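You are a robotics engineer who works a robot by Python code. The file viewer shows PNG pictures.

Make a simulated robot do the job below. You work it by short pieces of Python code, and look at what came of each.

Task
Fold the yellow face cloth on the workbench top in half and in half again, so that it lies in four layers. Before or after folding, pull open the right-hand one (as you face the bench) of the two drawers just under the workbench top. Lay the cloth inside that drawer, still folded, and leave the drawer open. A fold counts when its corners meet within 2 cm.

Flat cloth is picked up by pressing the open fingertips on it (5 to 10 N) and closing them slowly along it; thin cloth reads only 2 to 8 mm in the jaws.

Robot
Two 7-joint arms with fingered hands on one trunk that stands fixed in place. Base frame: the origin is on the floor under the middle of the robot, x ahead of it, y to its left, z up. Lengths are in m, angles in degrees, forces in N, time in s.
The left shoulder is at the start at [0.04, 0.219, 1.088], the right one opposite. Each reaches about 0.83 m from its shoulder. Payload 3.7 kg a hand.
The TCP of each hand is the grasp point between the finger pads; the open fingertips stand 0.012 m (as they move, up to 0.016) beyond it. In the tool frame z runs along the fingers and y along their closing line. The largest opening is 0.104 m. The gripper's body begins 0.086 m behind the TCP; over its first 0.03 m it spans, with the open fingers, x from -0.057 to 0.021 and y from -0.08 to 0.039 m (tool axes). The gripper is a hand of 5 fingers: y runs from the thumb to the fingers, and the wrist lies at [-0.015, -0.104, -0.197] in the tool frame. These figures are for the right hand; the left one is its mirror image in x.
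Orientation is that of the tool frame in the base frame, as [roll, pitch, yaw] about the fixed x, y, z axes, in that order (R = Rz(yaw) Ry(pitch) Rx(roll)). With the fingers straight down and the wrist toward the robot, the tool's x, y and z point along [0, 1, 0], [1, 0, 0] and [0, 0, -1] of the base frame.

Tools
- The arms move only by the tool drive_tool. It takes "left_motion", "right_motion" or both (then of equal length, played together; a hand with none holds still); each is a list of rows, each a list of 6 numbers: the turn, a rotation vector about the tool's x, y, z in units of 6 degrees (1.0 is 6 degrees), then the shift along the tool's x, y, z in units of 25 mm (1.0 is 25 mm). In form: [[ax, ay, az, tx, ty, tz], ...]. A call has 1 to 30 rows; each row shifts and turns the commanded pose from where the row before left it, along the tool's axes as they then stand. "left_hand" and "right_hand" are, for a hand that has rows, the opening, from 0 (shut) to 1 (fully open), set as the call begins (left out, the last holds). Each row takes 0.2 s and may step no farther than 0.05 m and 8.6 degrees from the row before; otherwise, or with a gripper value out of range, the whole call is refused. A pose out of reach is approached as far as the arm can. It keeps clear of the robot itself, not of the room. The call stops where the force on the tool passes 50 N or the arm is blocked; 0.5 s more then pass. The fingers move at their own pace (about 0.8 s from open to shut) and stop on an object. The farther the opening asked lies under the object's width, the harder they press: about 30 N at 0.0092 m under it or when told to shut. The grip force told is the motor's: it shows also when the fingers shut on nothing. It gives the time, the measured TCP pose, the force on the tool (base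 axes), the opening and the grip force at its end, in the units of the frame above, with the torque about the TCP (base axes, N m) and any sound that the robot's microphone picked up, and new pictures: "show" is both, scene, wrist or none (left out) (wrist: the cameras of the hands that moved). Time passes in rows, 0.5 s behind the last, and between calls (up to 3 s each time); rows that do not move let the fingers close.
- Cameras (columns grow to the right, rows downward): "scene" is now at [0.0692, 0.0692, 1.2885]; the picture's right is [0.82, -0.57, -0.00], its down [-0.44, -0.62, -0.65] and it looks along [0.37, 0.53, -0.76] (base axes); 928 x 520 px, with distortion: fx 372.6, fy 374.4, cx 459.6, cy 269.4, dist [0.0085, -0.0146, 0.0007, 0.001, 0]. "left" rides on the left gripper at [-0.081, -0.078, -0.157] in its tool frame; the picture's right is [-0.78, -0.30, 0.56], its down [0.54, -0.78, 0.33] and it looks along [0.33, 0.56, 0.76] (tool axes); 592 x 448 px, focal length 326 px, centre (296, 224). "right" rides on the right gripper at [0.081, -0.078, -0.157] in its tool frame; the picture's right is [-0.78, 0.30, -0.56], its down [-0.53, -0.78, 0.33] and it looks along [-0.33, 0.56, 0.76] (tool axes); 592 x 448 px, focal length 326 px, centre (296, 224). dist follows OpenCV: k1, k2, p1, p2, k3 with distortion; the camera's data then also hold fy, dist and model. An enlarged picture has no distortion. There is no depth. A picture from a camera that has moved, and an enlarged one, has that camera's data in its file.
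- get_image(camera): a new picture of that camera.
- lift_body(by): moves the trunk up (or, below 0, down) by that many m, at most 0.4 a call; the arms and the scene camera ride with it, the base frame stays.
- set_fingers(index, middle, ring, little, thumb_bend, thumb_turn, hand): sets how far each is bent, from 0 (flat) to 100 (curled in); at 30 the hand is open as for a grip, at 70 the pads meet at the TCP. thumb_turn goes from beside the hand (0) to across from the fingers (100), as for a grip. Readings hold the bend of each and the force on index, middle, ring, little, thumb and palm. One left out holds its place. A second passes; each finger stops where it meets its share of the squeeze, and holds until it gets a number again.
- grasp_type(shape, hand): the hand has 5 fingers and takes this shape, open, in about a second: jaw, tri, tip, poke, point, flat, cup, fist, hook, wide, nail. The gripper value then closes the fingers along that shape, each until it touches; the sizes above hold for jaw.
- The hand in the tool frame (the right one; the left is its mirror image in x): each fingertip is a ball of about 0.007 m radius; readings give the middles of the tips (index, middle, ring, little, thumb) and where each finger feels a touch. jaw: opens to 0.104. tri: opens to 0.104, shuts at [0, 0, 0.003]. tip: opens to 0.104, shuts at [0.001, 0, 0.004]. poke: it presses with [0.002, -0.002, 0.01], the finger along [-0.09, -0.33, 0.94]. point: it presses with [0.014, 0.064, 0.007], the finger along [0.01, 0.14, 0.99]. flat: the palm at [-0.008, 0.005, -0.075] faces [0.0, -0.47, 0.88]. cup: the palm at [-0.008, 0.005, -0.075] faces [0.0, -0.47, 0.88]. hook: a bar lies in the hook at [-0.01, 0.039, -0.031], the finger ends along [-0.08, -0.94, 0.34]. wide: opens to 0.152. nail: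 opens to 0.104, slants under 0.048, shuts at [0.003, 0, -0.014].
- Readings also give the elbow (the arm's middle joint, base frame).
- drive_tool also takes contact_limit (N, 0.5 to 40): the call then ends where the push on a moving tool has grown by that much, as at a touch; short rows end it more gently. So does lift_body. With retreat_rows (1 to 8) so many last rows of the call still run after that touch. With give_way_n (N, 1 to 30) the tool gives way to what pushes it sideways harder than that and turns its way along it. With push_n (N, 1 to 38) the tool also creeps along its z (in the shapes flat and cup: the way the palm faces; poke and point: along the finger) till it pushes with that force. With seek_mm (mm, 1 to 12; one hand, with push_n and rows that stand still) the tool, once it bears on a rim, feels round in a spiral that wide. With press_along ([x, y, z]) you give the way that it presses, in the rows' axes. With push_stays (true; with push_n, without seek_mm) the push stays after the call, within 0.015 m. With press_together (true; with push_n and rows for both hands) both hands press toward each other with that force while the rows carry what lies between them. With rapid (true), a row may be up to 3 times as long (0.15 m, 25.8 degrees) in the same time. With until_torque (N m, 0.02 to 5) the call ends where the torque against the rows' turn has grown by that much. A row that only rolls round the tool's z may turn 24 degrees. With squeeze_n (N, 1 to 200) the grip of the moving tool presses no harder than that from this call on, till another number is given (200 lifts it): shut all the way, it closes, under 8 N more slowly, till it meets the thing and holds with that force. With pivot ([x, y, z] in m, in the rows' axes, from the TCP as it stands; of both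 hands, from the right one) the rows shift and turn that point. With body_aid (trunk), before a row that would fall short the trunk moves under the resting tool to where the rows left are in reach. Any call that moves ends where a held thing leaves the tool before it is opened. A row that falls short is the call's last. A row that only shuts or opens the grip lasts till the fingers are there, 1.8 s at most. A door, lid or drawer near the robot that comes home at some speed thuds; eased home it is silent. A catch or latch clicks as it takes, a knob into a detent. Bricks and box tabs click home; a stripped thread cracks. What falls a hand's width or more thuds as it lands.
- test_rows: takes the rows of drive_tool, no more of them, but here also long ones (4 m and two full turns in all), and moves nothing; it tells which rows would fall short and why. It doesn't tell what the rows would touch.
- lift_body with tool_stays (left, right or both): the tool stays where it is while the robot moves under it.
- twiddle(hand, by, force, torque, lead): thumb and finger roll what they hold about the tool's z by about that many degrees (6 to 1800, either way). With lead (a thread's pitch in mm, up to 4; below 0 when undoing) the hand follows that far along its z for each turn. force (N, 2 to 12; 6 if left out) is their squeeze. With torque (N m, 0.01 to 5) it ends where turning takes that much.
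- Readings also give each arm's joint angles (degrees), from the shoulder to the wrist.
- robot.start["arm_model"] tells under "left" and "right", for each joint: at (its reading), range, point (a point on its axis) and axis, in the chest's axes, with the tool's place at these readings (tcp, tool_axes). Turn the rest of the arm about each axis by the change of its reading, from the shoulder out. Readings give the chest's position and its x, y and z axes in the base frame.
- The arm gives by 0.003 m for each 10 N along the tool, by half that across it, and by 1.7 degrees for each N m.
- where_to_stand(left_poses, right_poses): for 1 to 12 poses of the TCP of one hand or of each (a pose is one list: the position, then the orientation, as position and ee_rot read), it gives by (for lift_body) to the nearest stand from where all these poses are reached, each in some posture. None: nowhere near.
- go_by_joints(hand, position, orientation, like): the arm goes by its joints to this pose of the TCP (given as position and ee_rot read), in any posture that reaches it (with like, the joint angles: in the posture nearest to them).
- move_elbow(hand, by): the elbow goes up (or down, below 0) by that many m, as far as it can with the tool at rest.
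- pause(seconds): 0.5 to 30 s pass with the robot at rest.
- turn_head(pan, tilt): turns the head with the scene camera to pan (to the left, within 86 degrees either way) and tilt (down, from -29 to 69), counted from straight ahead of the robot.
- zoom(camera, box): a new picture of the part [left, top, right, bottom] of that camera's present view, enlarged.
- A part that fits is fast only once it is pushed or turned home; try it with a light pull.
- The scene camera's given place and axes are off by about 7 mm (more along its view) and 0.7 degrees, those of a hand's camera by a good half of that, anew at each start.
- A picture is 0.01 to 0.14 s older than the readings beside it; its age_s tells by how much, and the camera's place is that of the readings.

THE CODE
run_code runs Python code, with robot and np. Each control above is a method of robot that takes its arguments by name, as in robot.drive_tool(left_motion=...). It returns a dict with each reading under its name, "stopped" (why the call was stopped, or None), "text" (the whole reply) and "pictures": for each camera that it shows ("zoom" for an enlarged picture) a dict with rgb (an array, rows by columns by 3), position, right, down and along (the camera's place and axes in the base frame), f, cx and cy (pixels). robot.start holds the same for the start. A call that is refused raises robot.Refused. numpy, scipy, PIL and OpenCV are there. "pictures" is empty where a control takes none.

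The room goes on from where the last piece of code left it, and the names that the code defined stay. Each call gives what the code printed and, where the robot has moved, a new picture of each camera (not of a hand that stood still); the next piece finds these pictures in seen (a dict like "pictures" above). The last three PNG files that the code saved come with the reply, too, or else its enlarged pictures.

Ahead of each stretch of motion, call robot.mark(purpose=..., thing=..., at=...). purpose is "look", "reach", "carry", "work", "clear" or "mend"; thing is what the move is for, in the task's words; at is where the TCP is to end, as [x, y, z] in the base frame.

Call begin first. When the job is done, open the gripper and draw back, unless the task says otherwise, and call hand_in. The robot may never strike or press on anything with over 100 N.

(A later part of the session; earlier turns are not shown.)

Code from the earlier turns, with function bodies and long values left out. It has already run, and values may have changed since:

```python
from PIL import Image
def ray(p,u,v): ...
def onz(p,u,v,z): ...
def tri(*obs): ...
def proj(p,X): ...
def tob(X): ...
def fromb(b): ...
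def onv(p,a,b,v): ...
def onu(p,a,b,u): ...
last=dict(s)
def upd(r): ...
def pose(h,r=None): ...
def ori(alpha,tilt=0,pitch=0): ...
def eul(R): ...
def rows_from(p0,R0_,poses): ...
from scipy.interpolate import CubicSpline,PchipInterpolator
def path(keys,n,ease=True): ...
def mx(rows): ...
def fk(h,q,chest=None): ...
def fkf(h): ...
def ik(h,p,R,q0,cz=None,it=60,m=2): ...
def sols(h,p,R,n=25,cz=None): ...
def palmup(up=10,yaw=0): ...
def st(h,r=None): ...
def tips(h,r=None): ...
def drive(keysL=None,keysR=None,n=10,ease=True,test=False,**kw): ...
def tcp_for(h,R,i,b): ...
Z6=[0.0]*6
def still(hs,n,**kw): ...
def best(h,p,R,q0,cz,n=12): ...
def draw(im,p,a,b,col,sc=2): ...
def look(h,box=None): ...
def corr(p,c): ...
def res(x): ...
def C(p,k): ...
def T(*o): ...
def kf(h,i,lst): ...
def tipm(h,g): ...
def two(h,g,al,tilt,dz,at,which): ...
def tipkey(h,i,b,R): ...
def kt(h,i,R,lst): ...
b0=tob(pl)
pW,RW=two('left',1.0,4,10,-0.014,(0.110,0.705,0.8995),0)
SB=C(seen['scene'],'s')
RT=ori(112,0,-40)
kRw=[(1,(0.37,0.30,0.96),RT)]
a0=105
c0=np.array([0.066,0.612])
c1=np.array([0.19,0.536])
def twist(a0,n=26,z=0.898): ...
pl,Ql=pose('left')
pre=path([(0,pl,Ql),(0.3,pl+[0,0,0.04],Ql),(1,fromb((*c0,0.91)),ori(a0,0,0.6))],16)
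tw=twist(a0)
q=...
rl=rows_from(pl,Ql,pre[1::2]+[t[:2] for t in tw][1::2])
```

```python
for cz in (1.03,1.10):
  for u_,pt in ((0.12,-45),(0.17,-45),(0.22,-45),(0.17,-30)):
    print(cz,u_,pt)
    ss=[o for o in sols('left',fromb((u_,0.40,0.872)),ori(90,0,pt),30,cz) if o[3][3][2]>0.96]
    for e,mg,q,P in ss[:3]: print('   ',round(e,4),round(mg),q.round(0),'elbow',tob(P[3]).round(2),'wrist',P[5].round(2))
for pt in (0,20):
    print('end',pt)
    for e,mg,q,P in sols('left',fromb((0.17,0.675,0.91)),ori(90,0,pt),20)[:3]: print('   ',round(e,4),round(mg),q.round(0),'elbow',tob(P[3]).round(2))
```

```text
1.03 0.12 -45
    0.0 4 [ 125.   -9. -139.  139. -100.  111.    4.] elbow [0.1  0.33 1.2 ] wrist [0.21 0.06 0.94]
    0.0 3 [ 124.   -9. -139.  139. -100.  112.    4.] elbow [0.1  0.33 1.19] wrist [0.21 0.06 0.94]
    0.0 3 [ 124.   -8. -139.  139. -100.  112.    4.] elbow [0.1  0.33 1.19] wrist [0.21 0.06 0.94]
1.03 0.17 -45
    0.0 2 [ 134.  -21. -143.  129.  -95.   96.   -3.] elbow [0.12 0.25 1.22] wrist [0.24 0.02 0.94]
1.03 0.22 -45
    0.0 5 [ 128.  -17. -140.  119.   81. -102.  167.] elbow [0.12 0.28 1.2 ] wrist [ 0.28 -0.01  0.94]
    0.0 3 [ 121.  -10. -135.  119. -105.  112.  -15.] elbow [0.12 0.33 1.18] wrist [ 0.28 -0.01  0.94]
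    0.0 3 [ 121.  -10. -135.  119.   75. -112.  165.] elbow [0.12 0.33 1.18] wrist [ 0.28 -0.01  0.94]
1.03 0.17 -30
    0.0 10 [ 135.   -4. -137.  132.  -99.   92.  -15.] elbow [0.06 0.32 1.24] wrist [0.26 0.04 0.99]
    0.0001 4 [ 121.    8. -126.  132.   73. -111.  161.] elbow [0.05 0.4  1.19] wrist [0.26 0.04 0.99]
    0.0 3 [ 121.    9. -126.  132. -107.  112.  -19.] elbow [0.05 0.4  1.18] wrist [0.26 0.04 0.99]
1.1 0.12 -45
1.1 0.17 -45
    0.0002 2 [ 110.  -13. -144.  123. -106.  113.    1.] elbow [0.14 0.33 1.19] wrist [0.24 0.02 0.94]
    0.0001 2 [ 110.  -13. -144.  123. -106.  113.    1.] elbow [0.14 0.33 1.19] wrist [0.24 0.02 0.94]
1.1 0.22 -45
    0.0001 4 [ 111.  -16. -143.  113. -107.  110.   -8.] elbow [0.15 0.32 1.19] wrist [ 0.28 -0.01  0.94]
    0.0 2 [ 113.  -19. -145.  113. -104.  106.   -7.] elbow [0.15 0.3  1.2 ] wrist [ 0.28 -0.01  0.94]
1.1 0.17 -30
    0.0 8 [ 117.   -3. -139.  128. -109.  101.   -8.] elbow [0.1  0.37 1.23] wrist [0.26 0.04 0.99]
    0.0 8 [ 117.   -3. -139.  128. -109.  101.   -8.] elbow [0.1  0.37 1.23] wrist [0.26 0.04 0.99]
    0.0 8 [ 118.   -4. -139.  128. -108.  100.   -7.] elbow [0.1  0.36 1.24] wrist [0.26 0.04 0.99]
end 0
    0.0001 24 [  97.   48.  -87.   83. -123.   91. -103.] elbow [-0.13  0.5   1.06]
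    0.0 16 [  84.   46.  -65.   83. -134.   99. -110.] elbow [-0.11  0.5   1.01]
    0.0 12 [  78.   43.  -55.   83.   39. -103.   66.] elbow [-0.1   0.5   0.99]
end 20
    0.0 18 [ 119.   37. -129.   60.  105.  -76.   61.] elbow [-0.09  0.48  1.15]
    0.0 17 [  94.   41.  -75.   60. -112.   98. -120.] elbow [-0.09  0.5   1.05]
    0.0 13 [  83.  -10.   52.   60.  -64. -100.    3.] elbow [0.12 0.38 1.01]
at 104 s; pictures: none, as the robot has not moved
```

```python
for b,al,pt in (((0.37,0.30,0.96),112,-40),((0.25,0.40,0.872),100,-45),((0.17,0.40,0.872),90,-45),((0.17,0.40,0.872),90,-55),((0.17,0.54,1.02),90,-30),((0.17,0.655,0.905),90,-30),((0.17,0.66,0.905),90,-20),((0.17,0.64,0.905),90,-15)):
    print(b,al,pt)
    ss=[o for o in sols('right',fromb(b),ori(al,0,pt),24) if o[3][3][2]>0.93] 
    for e,mg,q,P in ss[:4]: print('   ',round(e,4),round(mg),q.round(0),'elbow',tob(P[3]).round(2))
q=np.array(last['right_joint angles']);pr,Qr=pose('right')
for a,Q in path([(0,pr,Qr),(0.5,fromb((0.37,0.30,0.96)),RT),(1,fromb((0.17,0.40,0.872)),ori(90,0,-45))],16):
    q,e,P=ik('right',a,Q,q);print(q.round(0),round(e,3))
```

```text
(0.37, 0.3, 0.96) 112 -40
    0.0001 30 [ 76.  56. -69. 114. 112. -27. -26.] elbow [ 0.49 -0.17  0.99]
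    0.0 29 [ 91.  58. -88. 114. -52.  19. 143.] elbow [ 0.5  -0.18  1.03]
    0.0001 17 [ 123.   51. -130.  114. -145.  -15. -115.] elbow [ 0.48 -0.16  1.13]
    0.0 16 [ 124.   51. -131.  114.   38.   15.   63.] elbow [ 0.48 -0.16  1.14]
(0.25, 0.4, 0.872) 100 -45
    0.0 27 [  90.   30. -108.  117.  -18.  -34.  107.] elbow [ 0.48 -0.02  1.02]
    0.0001 27 [  96.   27. -116.  117.  -24.  -37.  117.] elbow [ 0.48 -0.01  1.05]
    0.0 22 [ 104.   23. -125.  117.  -29.  -41.  130.] elbow [0.47 0.   1.09]
    0.0 20 [ 106.   22. -127.  117.  -30.  -42.  134.] elbow [0.46 0.01 1.1 ]
(0.17, 0.4, 0.872) 90 -45
    0.0 21 [  93.   11. -112.  123.   -9.  -67.  107.] elbow [0.43 0.07 1.04]
    0.0001 21 [ 102.    6. -120.  123.   -8.  -69.  120.] elbow [0.42 0.08 1.09]
    0.0001 20 [ 111.    0. -127.  123.   -7.  -71.  131.] elbow [0.39 0.1  1.13]
(0.17, 0.4, 0.872) 90 -55
    0.0 11 [  83.   13. -112.  122.  153.   70.  -72.] elbow [0.44 0.06 0.99]
    0.0 8 [  94.    7. -121.  122.  156.   75.  -61.] elbow [0.42 0.08 1.04]
    0.0 6 [ 102.    2. -128.  122.  158.   80.  -50.] elbow [0.4  0.1  1.08]
(0.17, 0.54, 1.02) 90 -30
    0.0 18 [115.  -5. -98.  82.  55. -41.  71.] elbow [0.35 0.11 1.16]
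    0.0001 17 [  96.   -6.  -76.   82. -135.   56. -126.] elbow [0.37 0.13 1.07]
    0.0 14 [ 87.  -9. -65.  82.  38. -63.  44.] elbow [0.35 0.14 1.02]
    0.0 13 [  86.  -10.  -64.   82. -143.   64. -137.] elbow [0.35 0.14 1.01]
(0.17, 0.655, 0.905) 90 -30
    0.0164 2 [  86.  -21.  -87.   47. -139.   31. -132.] elbow [0.29 0.17 1.03]
(0.17, 0.66, 0.905) 90 -20
    0.0518 2 [ 87. -21. -82.  41.  55. -39.  32.] elbow [0.29 0.17 1.06]
(0.17, 0.64, 0.905) 90 -15
    0.0458 2 [ 89. -21. -80.  42.  59. -45.  30.] elbow [0.29 0.17 1.07]
[114.  14. -94.  92. -52.  48. 127.] 0.0
[112.  22. -94.  96. -51.  46. 128.] 0.0
[110.  30. -94.  99. -50.  43. 128.] 0.0
[107.  38. -93. 102. -49.  41. 128.] 0.0
[104.  45. -93. 105. -47.  37. 128.] 0.0
[101.  50. -92. 107. -45.  32. 129.] 0.0
[ 98.  55. -93. 110. -44.  26. 131.] 0.0
[ 96.  58. -95. 114. -44.  17. 136.] 0.0
[ 101.   58. -103.  117.  -49.    8.  142.] 0.0
[ 113.   53. -120.  121.  -50.   -6.  147.] 0.0
[ 121.   44. -133.  125.  -43.  -21.  145.] 0.0
[ 122.   34. -136.  128.  -34.  -35.  141.] 0.0
[ 120.   25. -136.  129.  -25.  -48.  138.] 0.0
[ 117.   15. -133.  129.  -18.  -58.  135.] 0.0
[ 114.    7. -130.  126.  -12.  -66.  134.] 0.0
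[ 112.    0. -127.  123.   -7.  -71.  132.] 0.0
at 104 s; pictures: none, as the robot has not moved
```

```python
a0=122
c0=np.array([0.072,0.612]);c1=np.array([0.215,0.536]);TOT=-184.0
def twist(a0,n=28,z=0.898):
    out=[]
    su=PchipInterpolator([0,.15,.4,1],[c0[0],0.135,0.195,c1[0]]);sv=PchipInterpolator([0,.15,.4,.78,1],[c0[1],0.595,0.582,0.572,c1[1]]);sa=PchipInterpolator([0,.15,.9,1],[0,0.08,0.97,1])
    for i in range(1,n+1):
        t=i/n;s_=0.85*t+0.15*(3*t*t-2*t**3);ang=TOT*float(sa(s_))
        out.append((fromb((float(su(s_)),float(sv(s_)),z)),ori(a0+ang,0,0.6),ang))
    return out
tw=twist(a0,30)
cor=np.array([[0.002,0.464],[0.151,0.465],[0.131,0.764],[-0.024,0.755]])-c0
for a,Q,ang in tw[::2]+[tw[-1]]:
    c,s_=np.cos(np.radians(ang)),np.sin(np.radians(ang));P=cor@np.array([[c,s_],[-s_,c]])+tob(a)[:2]
    print(round(ang),P[:,0].min().round(3),P[:,0].max().round(3),P[:,1].min().round(3),P[:,1].max().round(3))
print(P)
pl,Ql=pose('left')
pre=path([(0,pl,Ql),(0.25,pl+[0,0,0.035],Ql),(1,fromb((*c0,0.91)),ori(a0,0,0.6))],20)
print(mx(rows_from(pl,Ql,pre)),mx(rows_from(pre[-1][0],pre[-1][1],[t[:2] for t in tw])))
rl=rows_from(pl,Ql,pre[1::2]+[t[:2] for t in tw][1::2]);print(robot.test_rows(left_motion=rl)['text'])
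```

```text
-2 -0.004 0.159 0.458 0.758
-8 0.023 0.192 0.444 0.756
-15 0.03 0.232 0.432 0.758
-25 0.03 0.275 0.424 0.761
-39 0.028 0.318 0.423 0.758
-56 0.029 0.349 0.436 0.743
-74 0.035 0.359 0.466 0.712
-94 0.049 0.351 0.509 0.665
-114 0.038 0.374 0.462 0.702
-133 0.046 0.378 0.43 0.728
-149 0.067 0.366 0.414 0.738
-163 0.094 0.346 0.409 0.734
-173 0.118 0.326 0.407 0.721
-179 0.134 0.312 0.402 0.704
-183 0.143 0.304 0.393 0.693
-184 0.146 0.301 0.387 0.688
[[0.2952 0.6788]
 [0.1464 0.6882]
 [0.1455 0.3885]
 [0.3008 0.3867]]
(np.float64(9.8), np.float64(0.01)) (np.float64(9.9), np.float64(0.019))
every row is in reach
left fingertips at the last pose, as now bent (base frame): [[0.509, 0.174, 0.894], [0.525, 0.168, 0.893], [0.541, 0.163, 0.896], [0.556, 0.16, 0.917], [0.549, 0.285, 0.898]]
at 104 s; pictures: scene
```

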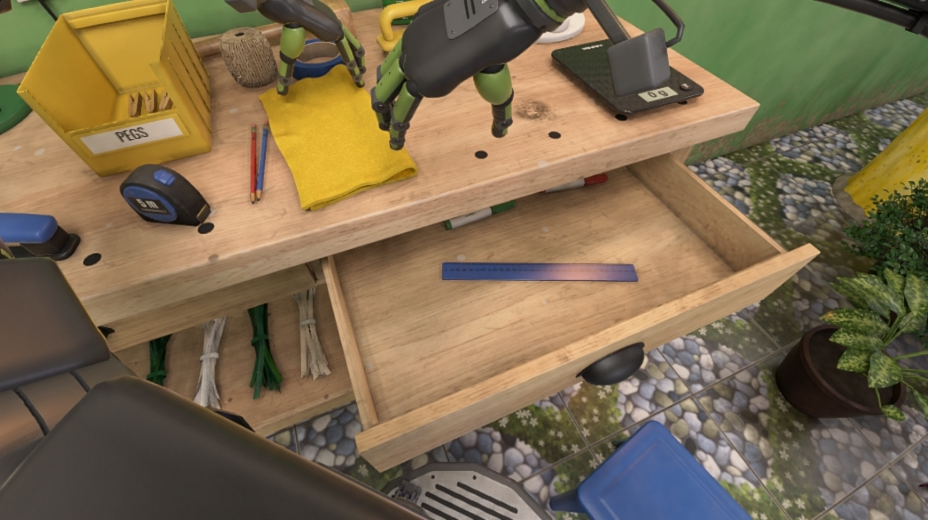

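```python
pl,Ql=pose('left');pr,Qr=pose('right')
pre=path([(0,pl,Ql),(0.18,pl+[0,0,0.032],Ql),(0.85,fromb((*c0,0.928)),ori(a0-6,0,0.6)),(1,fromb((*c0,0.904)),ori(a0,0,0.6))],22,ease=False)
rl=rows_from(pl,Ql,pre)
pw=fromb((0.37,0.30,0.96))
rr=rows_from(pr,Qr,path([(0,pr,Qr),(1,pw,RT)],14))+[Z6]*8
print(mx(rl),mx(rr))
robot.mark(purpose="reach",thing="yellow face cloth",at=list(pre[-1][0]))
r=upd(robot.drive_tool(left_motion=rl,right_motion=rr,left_hand=0.8,right_hand=0.5));st('left');st('right')
r=still(['left'],5,push_n=5)
print(tips('left'))
```

```text
(np.float64(7.6), np.float64(0.011)) (np.float64(5.5), np.float64(0.02))
left t 109.3 stop None P [0.0713 0.6111 0.905 ] z [ 0.   -0.01 -1.  ] y [-0.53  0.85 -0.01] F [-0.5  0.4 -0.1] gap 0.0881 gf 0.0 ff [0.0, 0.0, 0.0, 0.1, 0.0, 0.0] q [-41. 137.  34. 102.  88. -85. 120.] chest 1.0308
right t 109.3 stop None P [0.3714 0.3009 0.9604] z [-0.24  0.6  -0.77] y [-0.29  0.71  0.64] F [ 0.   0.  -0.1] gap 0.0517 gf 0.0 ff [0.0, 0.0, 0.0, 0.0, 0.0, 0.1] q [ 96.  58. -94. 114. -45.  17. 137.] chest 1.0308
left t 110.8 stop None P [0.0728 0.6133 0.897 ] z [ 0. -0. -1.] y [-0.53  0.85 -0.  ] F [-0.5  0.2  1.6] gap 0.0582 gf 3.1 ff [0.1, 0.0, 0.1, 0.0, 0.0, 0.0] q [-42. 137.  33. 102.  87. -84. 121.] chest 1.0308
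[[0.0558 0.6512 0.892 ]
 [0.0448 0.6379 0.8929]
 [0.0287 0.6307 0.8955]
 [0.0165 0.6245 0.9089]
 [0.0886 0.5903 0.8947]]
at 111 s; pictures: scene, right, left
```

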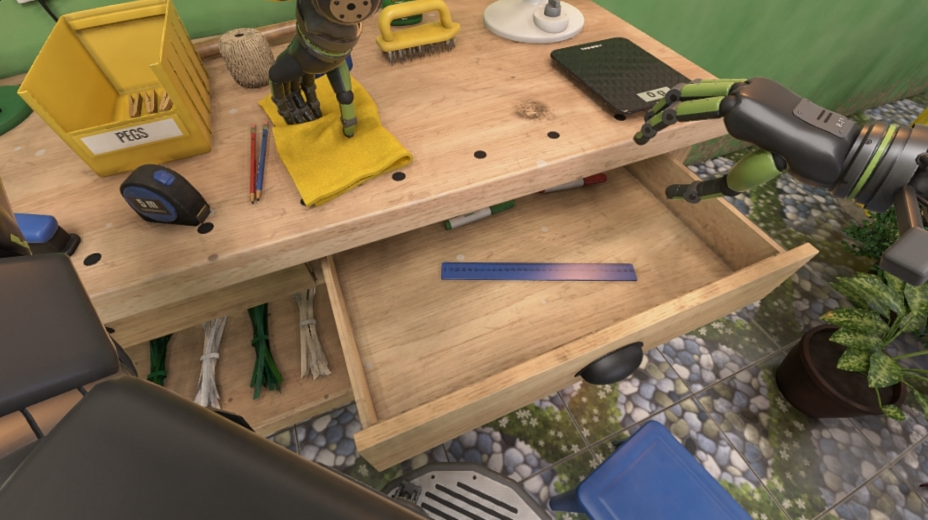

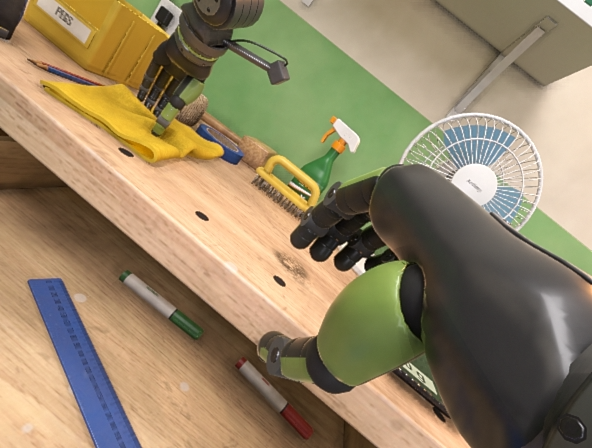

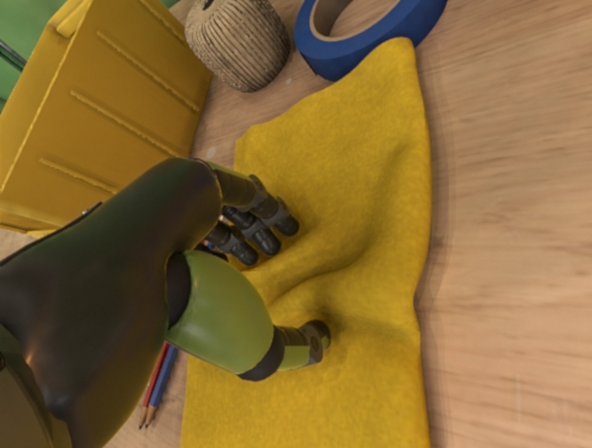

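```python
r=still(['left'],5,push_n=5,left_hand=0.85)
print(tips('left'))
a=look('left',[190,20,440,210])
```

```text
left t 113.3 stop None P [0.0725 0.6129 0.8967] z [ 0. -0. -1.] y [-0.53  0.85 -0.01] F [0.  0.  6.1] gap 0.0803 gf 3.0 ff [0.0, 0.1, 0.0, 0.0, 0.0, 0.0] q [-42. 137.  33. 102.  87. -84. 121.] chest 1.0293
[[0.0555 0.6507 0.8916]
 [0.0392 0.6455 0.8923]
 [0.0258 0.6355 0.8962]
 [0.0116 0.6296 0.9097]
 [0.0925 0.5804 0.8923]]
at 114 s; pictures: scene, left, 175_zoom.png
```

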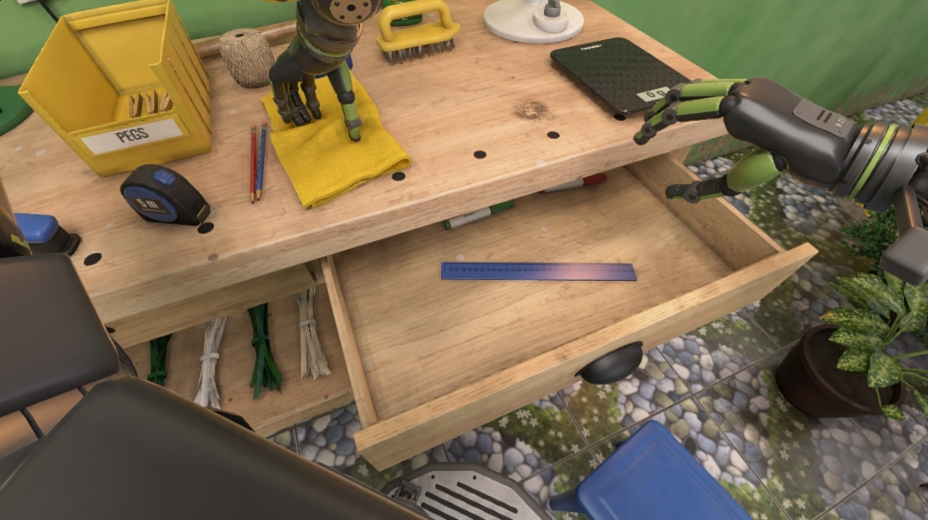

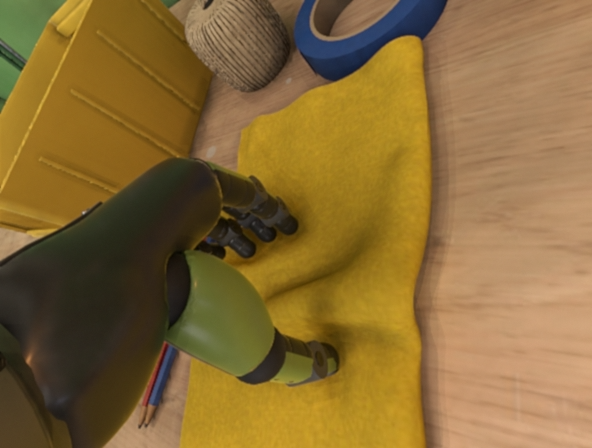

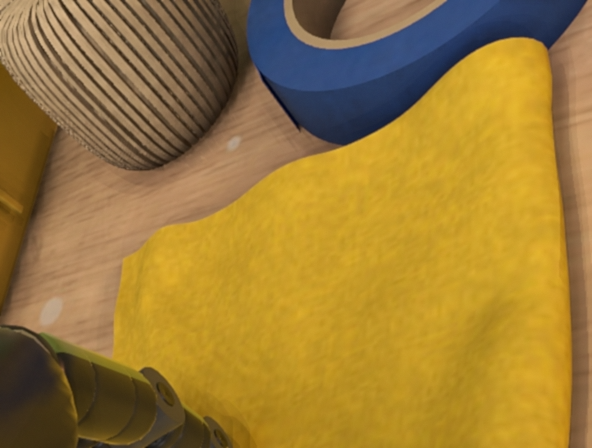

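```python
pl,Ql=pose('left');zt=pl[2]
tw=twist(a0,40,zt)
robot.mark(purpose="work",thing="yellow face cloth",at=list(tw[-1][0]))
rl=rows_from(pl,Ql,[t[:2] for t in tw[:21]]);print(mx(rl),tw[20][2])
r=upd(robot.drive_tool(left_motion=rl,left_hand=1.0,push_n=4));st('left');print(tips('left'))
```

```text
(np.float64(7.5), np.float64(0.011)) -101.65351245311581
left t 118.3 stop None P [0.2028 0.5798 0.897 ] z [-0. -0. -1.] y [ 0.94  0.35 -0.  ] F [-0.6  0.6  3.8] gap 0.0944 gf 0.1 ff [0.0, 0.0, 0.0, 0.1, 0.0, 0.1] q [-53. 127.  49.  95. 103. -43.  12.] chest 1.0293
[[0.2511 0.5921 0.892 ]
 [0.2539 0.6096 0.8924]
 [0.2484 0.6263 0.8978]
 [0.2413 0.6409 0.9165]
 [0.1477 0.5589 0.8964]]
at 119 s; pictures: scene, left
```

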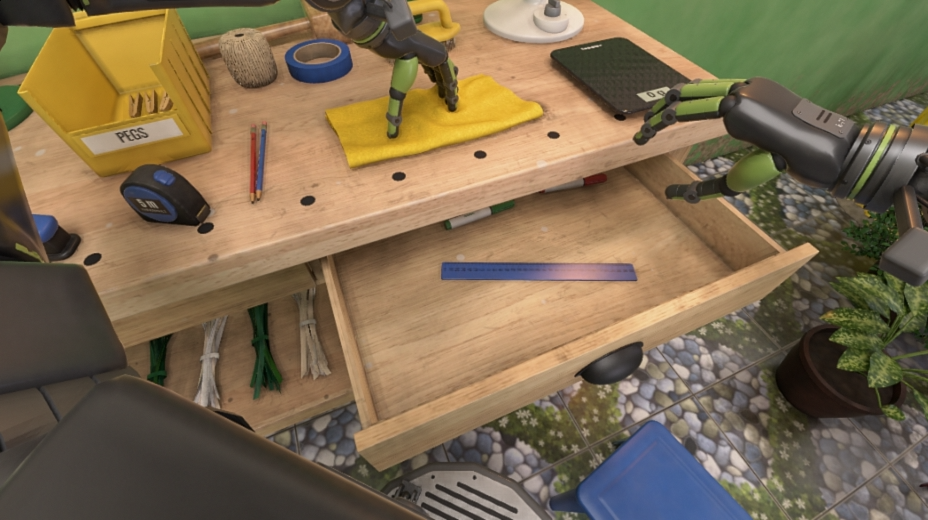

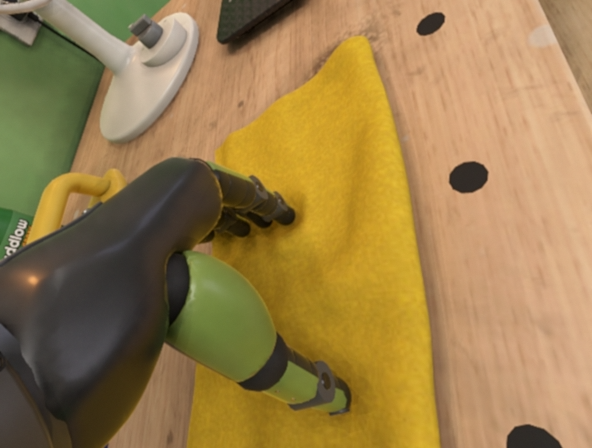

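```python
SC=C(seen['scene'],'s')
P4=np.array([tob(onz(SC,*q,0.889))[:2] for q in ((327,111),(350,166),(543,113),(486,75))]);print(P4)
ax=(P4[2]+P4[3]-P4[0]-P4[1])/2;ang_now=np.degrees(np.arctan2(ax[1],ax[0]));print(ang_now,P4.mean(0))
pl,Ql=pose('left');b0=tob(pl);al=np.degrees(np.arctan2(tob(Ql[:,1])[1],tob(Ql[:,1])[0]));print(al)
rem=-90-ang_now-3
kL=[(0.15,(0.206,0.577,b0[2]),ori(al+rem*0.17,0,-1.0)),(0.5,(0.212,0.572,b0[2]),ori(al+rem*0.6,0,-1.0)),(0.8,(0.215,0.562,b0[2]),ori(al+rem*0.93,0,-1.0)),(1,(0.215,0.548,b0[2]),ori(al+rem,0,-1.0))]
print(al+rem);drive(keysL=kL,n=18,ease=False,test=True)
```

```text
[[0.0715 0.6599]
 [0.0742 0.5168]
 [0.3753 0.5265]
 [0.3443 0.6651]]
1.4856986615881858 [0.2163 0.5921]
20.499999999999993
-73.9856986615882
left hand would fall short: row 13, 14, 18 (row 13: joint 1, 2 at its end (1 is at the shoulder); short by 0.001 m and 3.0 degrees; another posture of the arm reaches the last pose; with body_aid the robot looks for a place from which the rows are in reach)
left fingertips at the last pose, as now bent (base frame): [[0.509, 0.194, 0.891], [0.519, 0.178, 0.892], [0.534, 0.17, 0.896], [0.548, 0.164, 0.915], [0.567, 0.286, 0.892]]
at 120 s; pictures: scene, left
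```

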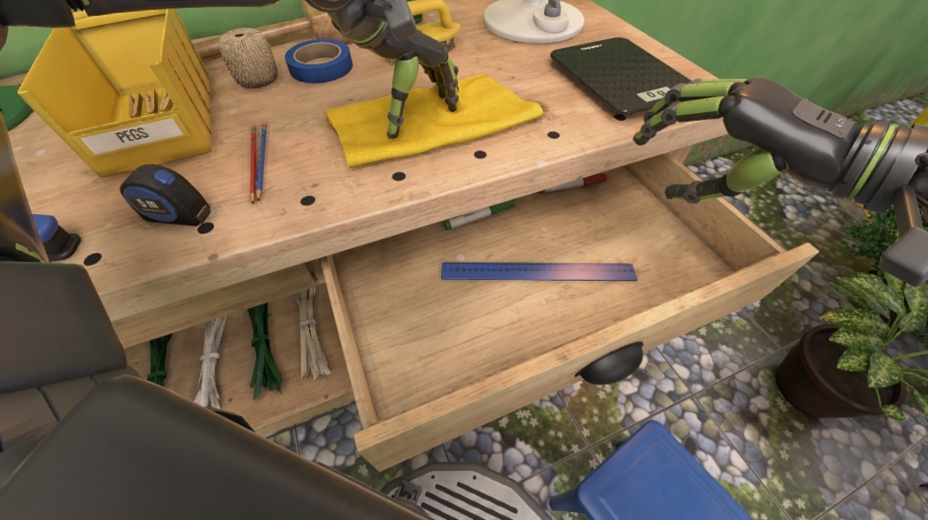

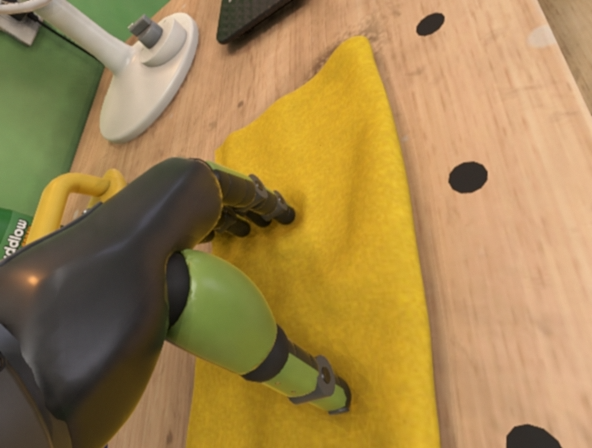

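```python
g=robot.get_image(camera='right')['pictures']['right'];Image.fromarray(g['rgb']).save('r.png')
c=proj(C(g,'r'),fromb((0.36,0.6,0.887)));print(c)
rz=robot.zoom(camera='right',box=[c[0]-55,c[1]-42,c[0]+55,c[1]+42])['pictures']['zoom'];Image.fromarray(rz['rgb']).save('rz.png')
zs=robot.zoom(camera='scene',box=[315,50,555,185])['pictures']['zoom'];Image.fromarray(zs['rgb']).save('zs.png')
```

```text
[295.6716 249.0091]
at 120 s; pictures: r.png, rz.png, zs.png
```

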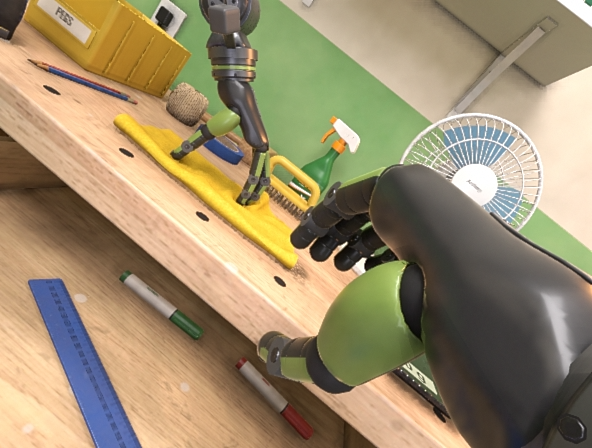

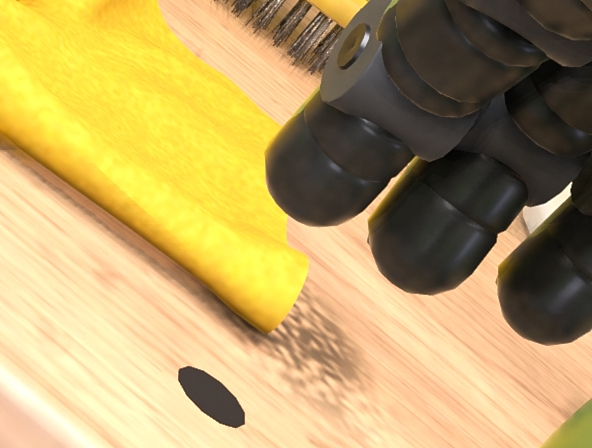

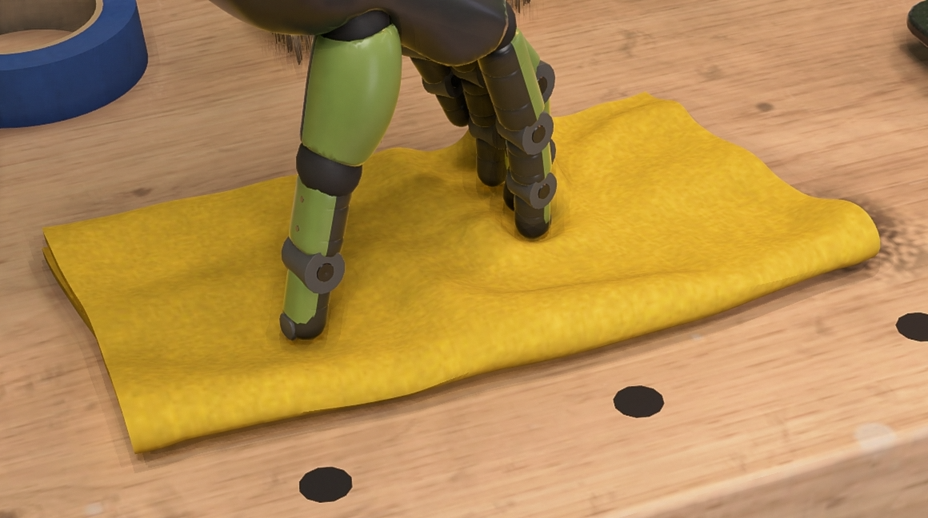

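```python
rem=-92
kL=[(0.15,(0.200,0.574,b0[2]),ori(al+rem*0.17,0,-1.0)),(0.5,(0.196,0.558,b0[2]),ori(al+rem*0.58,0,-1.0)),(0.8,(0.195,0.547,b0[2]),ori(al+rem*0.9,0,-1.0)),(1,(0.195,0.540,b0[2]),ori(al+rem,0,-1.0))]
p0,Q0=pose('left');rl=rows_from(p0,Q0,path([(0,p0,Q0)]+[(t,fromb(b),R) for t,b,R in kL],18,False))
tt=robot.test_rows(left_motion=rl)['text'];print(tt)
if tt.startswith('every'):
    robot.mark(purpose="work",thing="yellow face cloth",at=list(fromb(kL[-1][1])))
    r=drive(keysL=kL,n=18,ease=False,push_n=4);print(tips('left'))
    zs=robot.zoom(camera='scene',box=[340,60,580,215])['pictures']['zoom']
```

```text
every row is in reach
left fingertips at the last pose, as now bent (base frame): [[0.491, 0.201, 0.891], [0.502, 0.185, 0.892], [0.517, 0.178, 0.896], [0.532, 0.173, 0.915], [0.545, 0.296, 0.892]]
left t 124.0 stop None P [0.1958 0.5383 0.8962] z [ 0.   -0.02 -1.  ] y [ 0.32 -0.95  0.02] F [0.2 0.9 4.4] gap 0.0908 gf 0.1 ff [0.1, 0.0, 0.1, 0.0, 0.0, 0.1] q [ -67.  145.   54.   57.  155.  -91. -104.] chest 1.0309
["left joints allow a turn about the tool's z of: [0.0, -90.0]"]
[[0.207  0.489  0.8922]
 [0.2257 0.4859 0.8936]
 [0.2411 0.4907 0.8977]
 [0.2555 0.4983 0.9168]
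 [0.1782 0.592  0.8936]]
at 125 s; pictures: scene, left, 186_zoom.png
```

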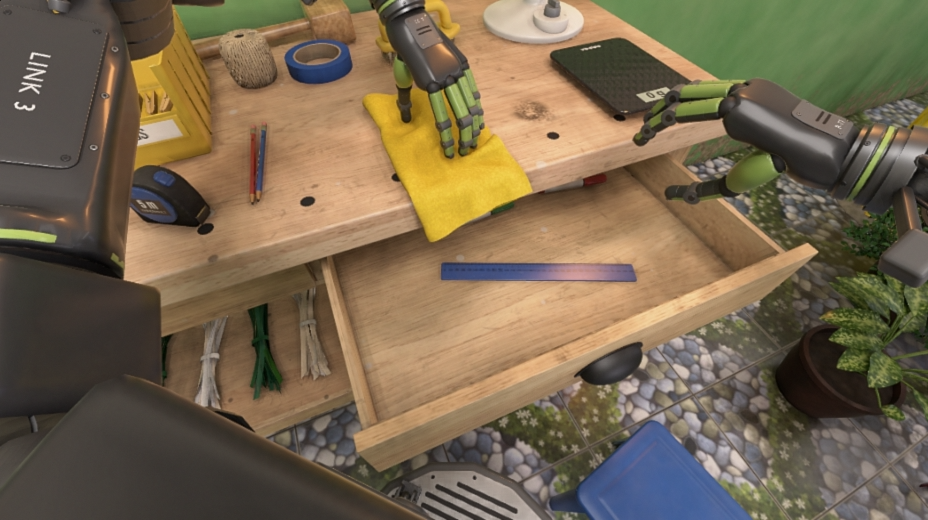

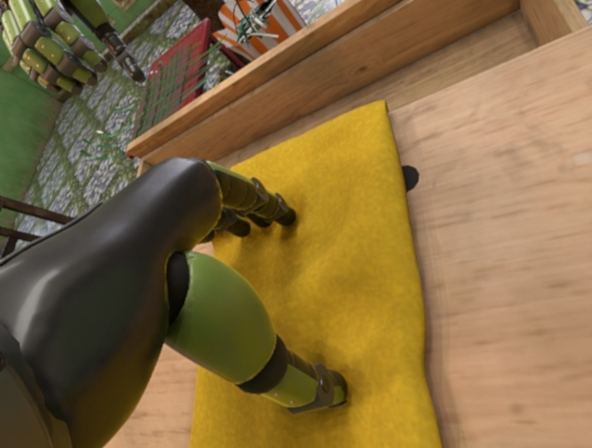

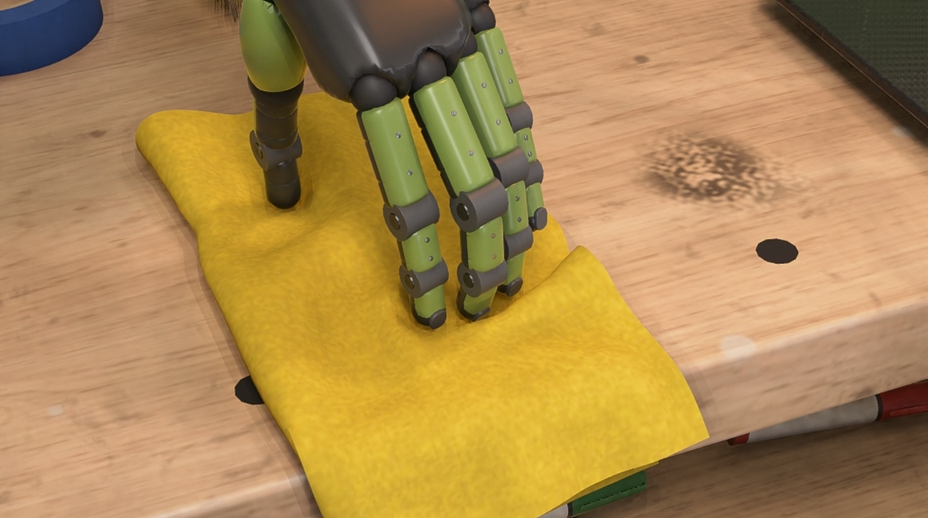

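```python
g=robot.get_image(camera='right')['pictures']['right'];Image.fromarray(g['rgb']).save('r.png')
c=proj(C(g,'r'),fromb((0.21,0.39,0.87)));print(c)
rz=robot.zoom(camera='right',box=[c[0]-100,c[1]-75,c[0]+100,c[1]+75])['pictures']['zoom'];Image.fromarray(rz['rgb']).save('rz.png')
zs=robot.zoom(camera='scene',box=[390,140,570,250])['pictures']['zoom'];Image.fromarray(zs['rgb']).save('zs.png')
```

```text
[118.958  210.6142]
at 128 s; pictures: r.png, rz.png, zs.png
```

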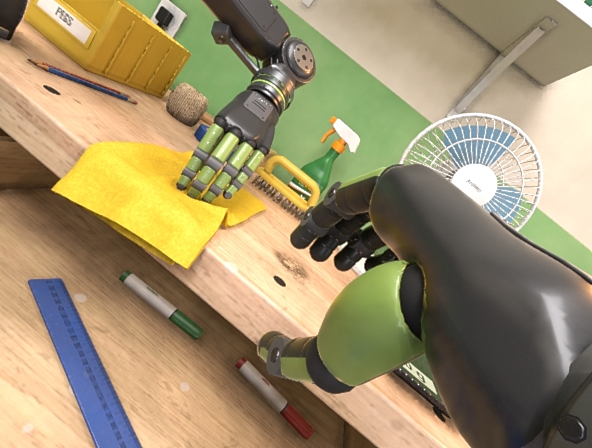

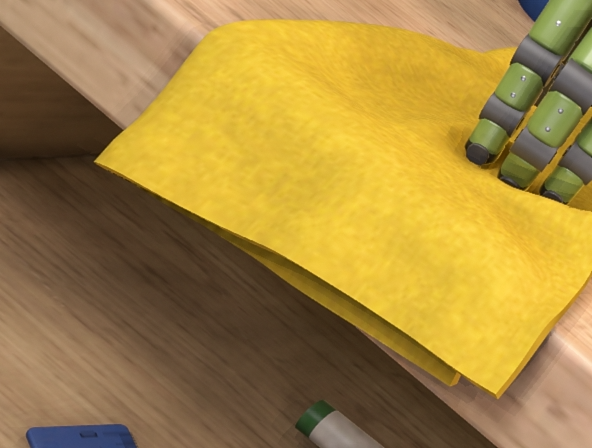

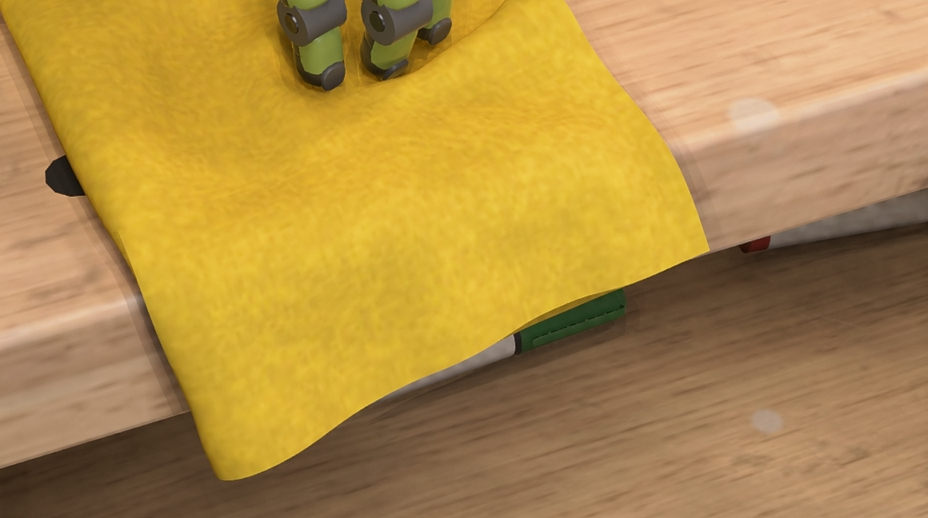

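```python
zsD=C(zs,'s');rzD=C(rz,'r');RD_=C(g,'r')
A=T((zsD,709,251),(rzD,498,398));print('top',A)
print('tube end',T((zsD,228,480),(rzD,95,161)))
for vq in (0.39,0.395,0.40,0.405,0.41,0.415): 
    b_=onv(rzD,457,386,vq);print(vq,b_,proj(zsD,fromb(b_)).round(0),np.linalg.norm(b_-A[0]).round(4))
print('bench edge',[tob(onz(zsD,*q,0.879))[:2] for q in ((30,335),(850,103))],[tob(onz(RD_,*q,0.879))[:2] for q in ((20,105),(240,275),(330,350))])
print('lower edge',onv(zsD,100,440,0.412),onv(zsD,850,210,0.412),onv(RD_,200,300,0.412),onv(RD_,20,146,0.412))
zz=robot.zoom(camera='right',box=[140,220,220,280])['pictures']['zoom']
zy=robot.zoom(camera='scene',box=[470,170,550,220])['pictures']['zoom']
```

```text
top (array([0.2908, 0.4015, 0.8624]), [0.0001, 0.0001])
tube end (array([0.1398, 0.3945, 0.8378]), [0.0, 0.0])
0.39 [0.2808 0.39   0.8632] [699. 284.] 0.0152
0.395 [0.2794 0.395  0.8601] [684. 282.] 0.0133
0.4 [0.2781 0.4    0.857 ] [670. 281.] 0.0139
0.405 [0.2767 0.405  0.8538] [656. 279.] 0.0168
0.41 [0.2753 0.41   0.8507] [642. 277.] 0.0211
0.415 [0.274  0.415  0.8476] [629. 275.] 0.0262
bench edge [array([0.0995, 0.4275]), array([0.3491, 0.4261])] [array([0.0616, 0.4053]), array([0.3312, 0.4296]), array([0.4496, 0.4306])]
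lower edge [0.1099 0.412  0.8493] [0.3477 0.412  0.8501] [0.3169 0.412  0.8392] [0.0746 0.412  0.8404]
at 130 s; pictures: 191_zoom.png, 192_zoom.png
```

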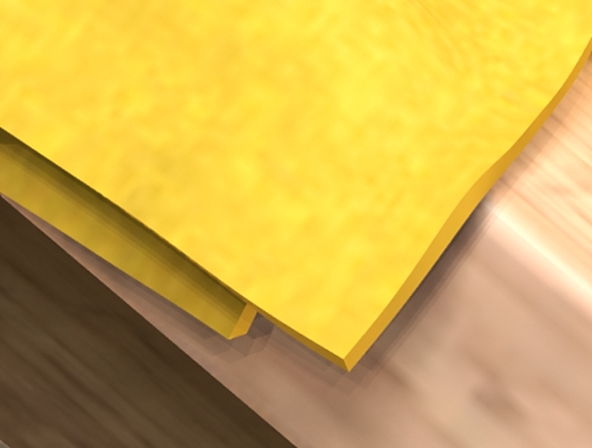

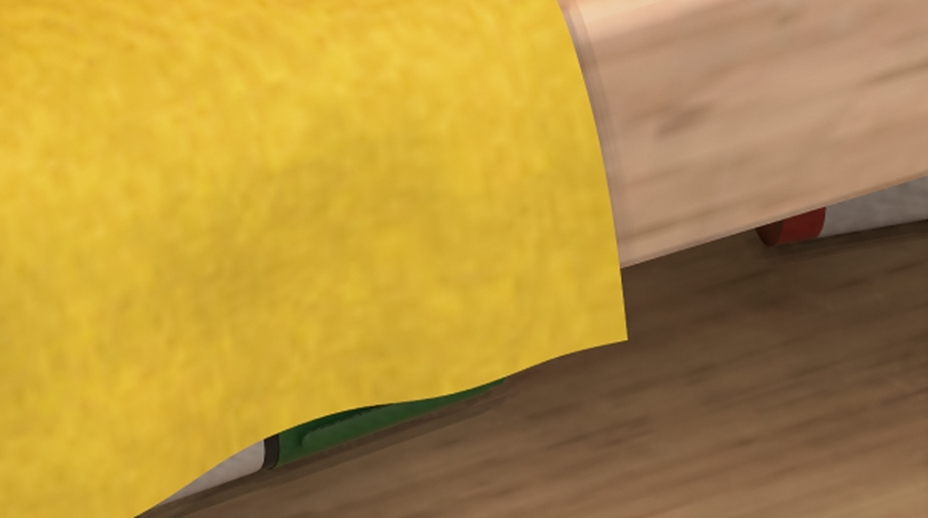

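```python
def snap(cam,box=None,name=None):
    p=(robot.zoom(camera=cam,box=[float(x) for x in box])['pictures']['zoom'] if box is not None else robot.get_image(camera=cam)['pictures'][cam])
    if name: Image.fromarray(p['rgb']).save(name+'.png')
    return C(p,cam[0])
zs=snap('scene',[330,70,600,260],'a');rz=snap('right',[30,120,280,308],'b');lf=snap('left',None,'c')
```

```text
at 133 s; pictures: a.png, b.png, c.png
```

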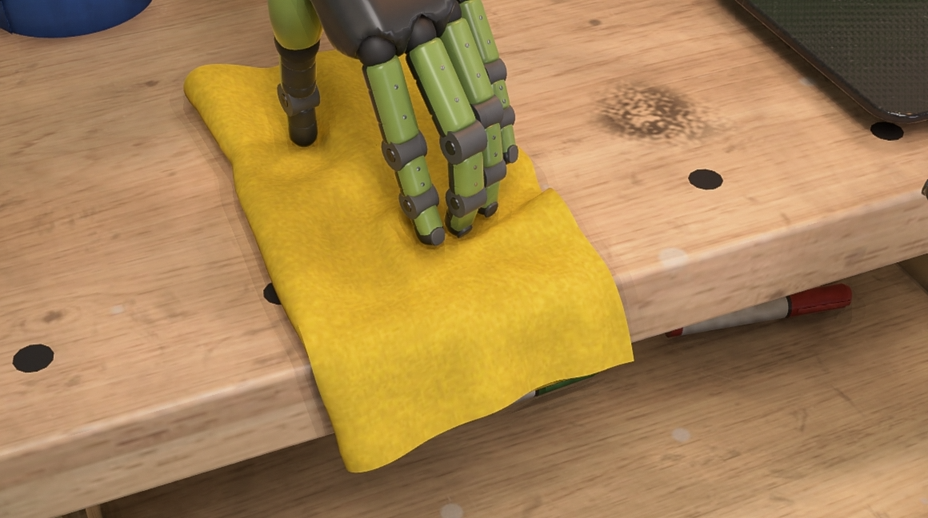

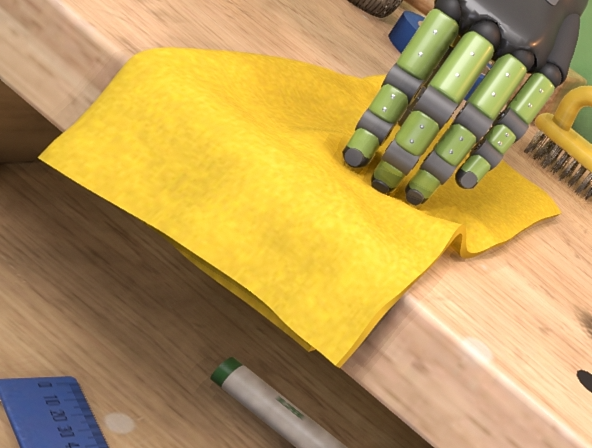

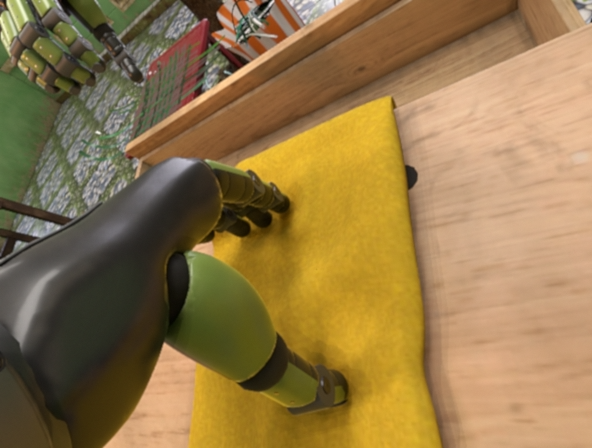

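```python
print('top corner',T((zs,633,361),(rz,337,367)),'tube end',T((zs,357,471),(rz,38,158)))
def epi(pa,a,b,pb,poly):
    o,d=ray(pa,a,b);best=(1e9,None)
    poly=np.array(poly,float);pp=np.concatenate([np.linspace(poly[i],poly[i+1],60) for i in range(len(poly)-1)])
    for s_ in np.linspace(0.08,0.9,1600):
        q=proj(pb,o+d*s_);e=np.linalg.norm(pp-q,axis=1).min()
        if e<best[0]:best=(e,o+d*s_)
    return tob(best[1]),round(best[0],1)
poly=[(38,158),(100,196),(170,237),(230,274),(290,326),(337,367)]
for q in ((420,442),(480,418),(535,389),(590,373)): print(epi(zs,*q,rz,poly))
print('far right',tob(onz(rz,560,213,0.887)),'far tube',tob(onz(zs,186,85,0.89)),'tube mid',tob(onz(zs,238,200,0.886)),tob(onz(zs,300,345,0.886)),'ruck',T((zs,551,188),(rz,461,225)))
# bench edge from the lower silhouette seen by both cameras
def line_u(pa,A,pb,B_):
    M=[];b=[]
    for p,q in ((pa,A),(pb,B_)):
        o,d=ray(p,*q);o=tob(o);d=tob(d);n=np.array([d[2],-d[1]]);M.append(n);b.append(n@o[1:])
    return np.linalg.solve(M,b)
print('lower edge v,z',line_u(zs,(750,310),rz,(400,412)),line_u(zs,(200,467),rz,(20,104)),'top edge',line_u(zs,(750,238),rz,(520,393)),line_u(zs,(200,392),rz,(100,45)))
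```

```text
top corner (array([0.2829, 0.3986, 0.8506]), [0.0006, 0.0006]) tube end (array([0.1339, 0.3951, 0.8374]), [0.0007, 0.0007])
(array([0.1679, 0.399 , 0.8403]), np.float64(0.4))
(array([0.1981, 0.3962, 0.8474]), np.float64(0.5))
(array([0.2314, 0.404 , 0.8469]), np.float64(0.3))
(array([0.2614, 0.4029, 0.8475]), np.float64(0.2))
far right [0.278  0.6726 0.887 ] far tube [0.1306 0.6655 0.89  ] tube mid [0.129  0.5538 0.886 ] [0.125  0.4371 0.886 ] ruck (array([0.2709, 0.4771, 0.9026]), [0.0013, 0.0013])
lower edge v,z [0.4189 0.8397] [0.4472 0.8157] top edge [0.4362 0.8739] [0.4444 0.8679]
at 133 s; pictures: none, as the robot has not moved
```

```python
r=upd(robot.pause(seconds=0.5)) if False else None
pl,Ql=pose('left');b0=tob(pl);al=np.degrees(np.arctan2(tob(Ql[:,1])[1],tob(Ql[:,1])[0]))
Rb=ori(al,14,-1)
kL=[(1,b0+[0.0,0.021,0.0],Rb)]
drive(keysL=kL,n=6,test=True)
```

```text
every row is in reach
left fingertips at the last pose, as now bent (base frame): [[0.502, 0.208, 0.89], [0.517, 0.2, 0.894], [0.531, 0.192, 0.901], [0.541, 0.191, 0.923], [0.558, 0.308, 0.892]]
at 135 s; pictures: scene
```

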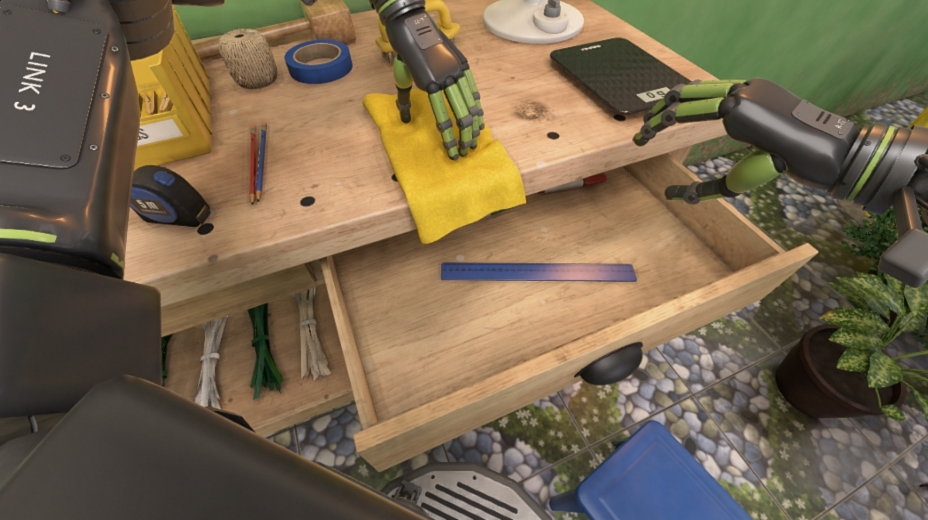

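```python
kL=[(1,b0+[0.0,0.023,0.001],Rb)]
robot.mark(purpose="work",thing="yellow face cloth",at=list(fromb(kL[0][1])))
r=drive(keysL=kL,n=6)
pl,Ql=pose('left');b1=tob(pl)
RWl=ori(-15,15,0)
kL=[(0.3,b1+[-0.003,0,0.04],Ql),(1,(0.06,0.64,1.01),RWl)]
robot.mark(purpose="clear",thing="yellow face cloth",at=list(fromb(kL[-1][1])))
r=drive(keysL=kL,n=13)
zs=snap('scene',[330,60,600,250],'a');rz=snap('right',[30,120,280,308],'b')
```

```text
left t 137.1 stop None P [0.1951 0.5608 0.8961] z [ 0.23  0.06 -0.97] y [ 0.31 -0.95  0.02] F [-0.4 -0.7  3.9] gap 0.0939 gf 0.1 ff [0.0, 0.1, 0.1, 0.1, 0.0, 0.0] q [ -65.  137.   55.   64.  154.  -82. -113.] chest 1.0276
["left joints allow a turn about the tool's z of: [20.0, -100.0]"]
left t 141.1 stop None P [0.0598 0.6406 1.0098] z [ 0.08  0.25 -0.96] y [ 0.96 -0.26  0.01] F [-0.1  0.8  0.2] gap 0.0974 gf 0.0 ff [0.0, 0.0, 0.0, 0.0, 0.0, 0.1] q [-29. 114.  39.  82. 133. -67. -60.] chest 1.029
["left joints allow a turn about the tool's z of: [100.0, -210.0]"]
at 142 s; pictures: scene, left, a.png, b.png
```

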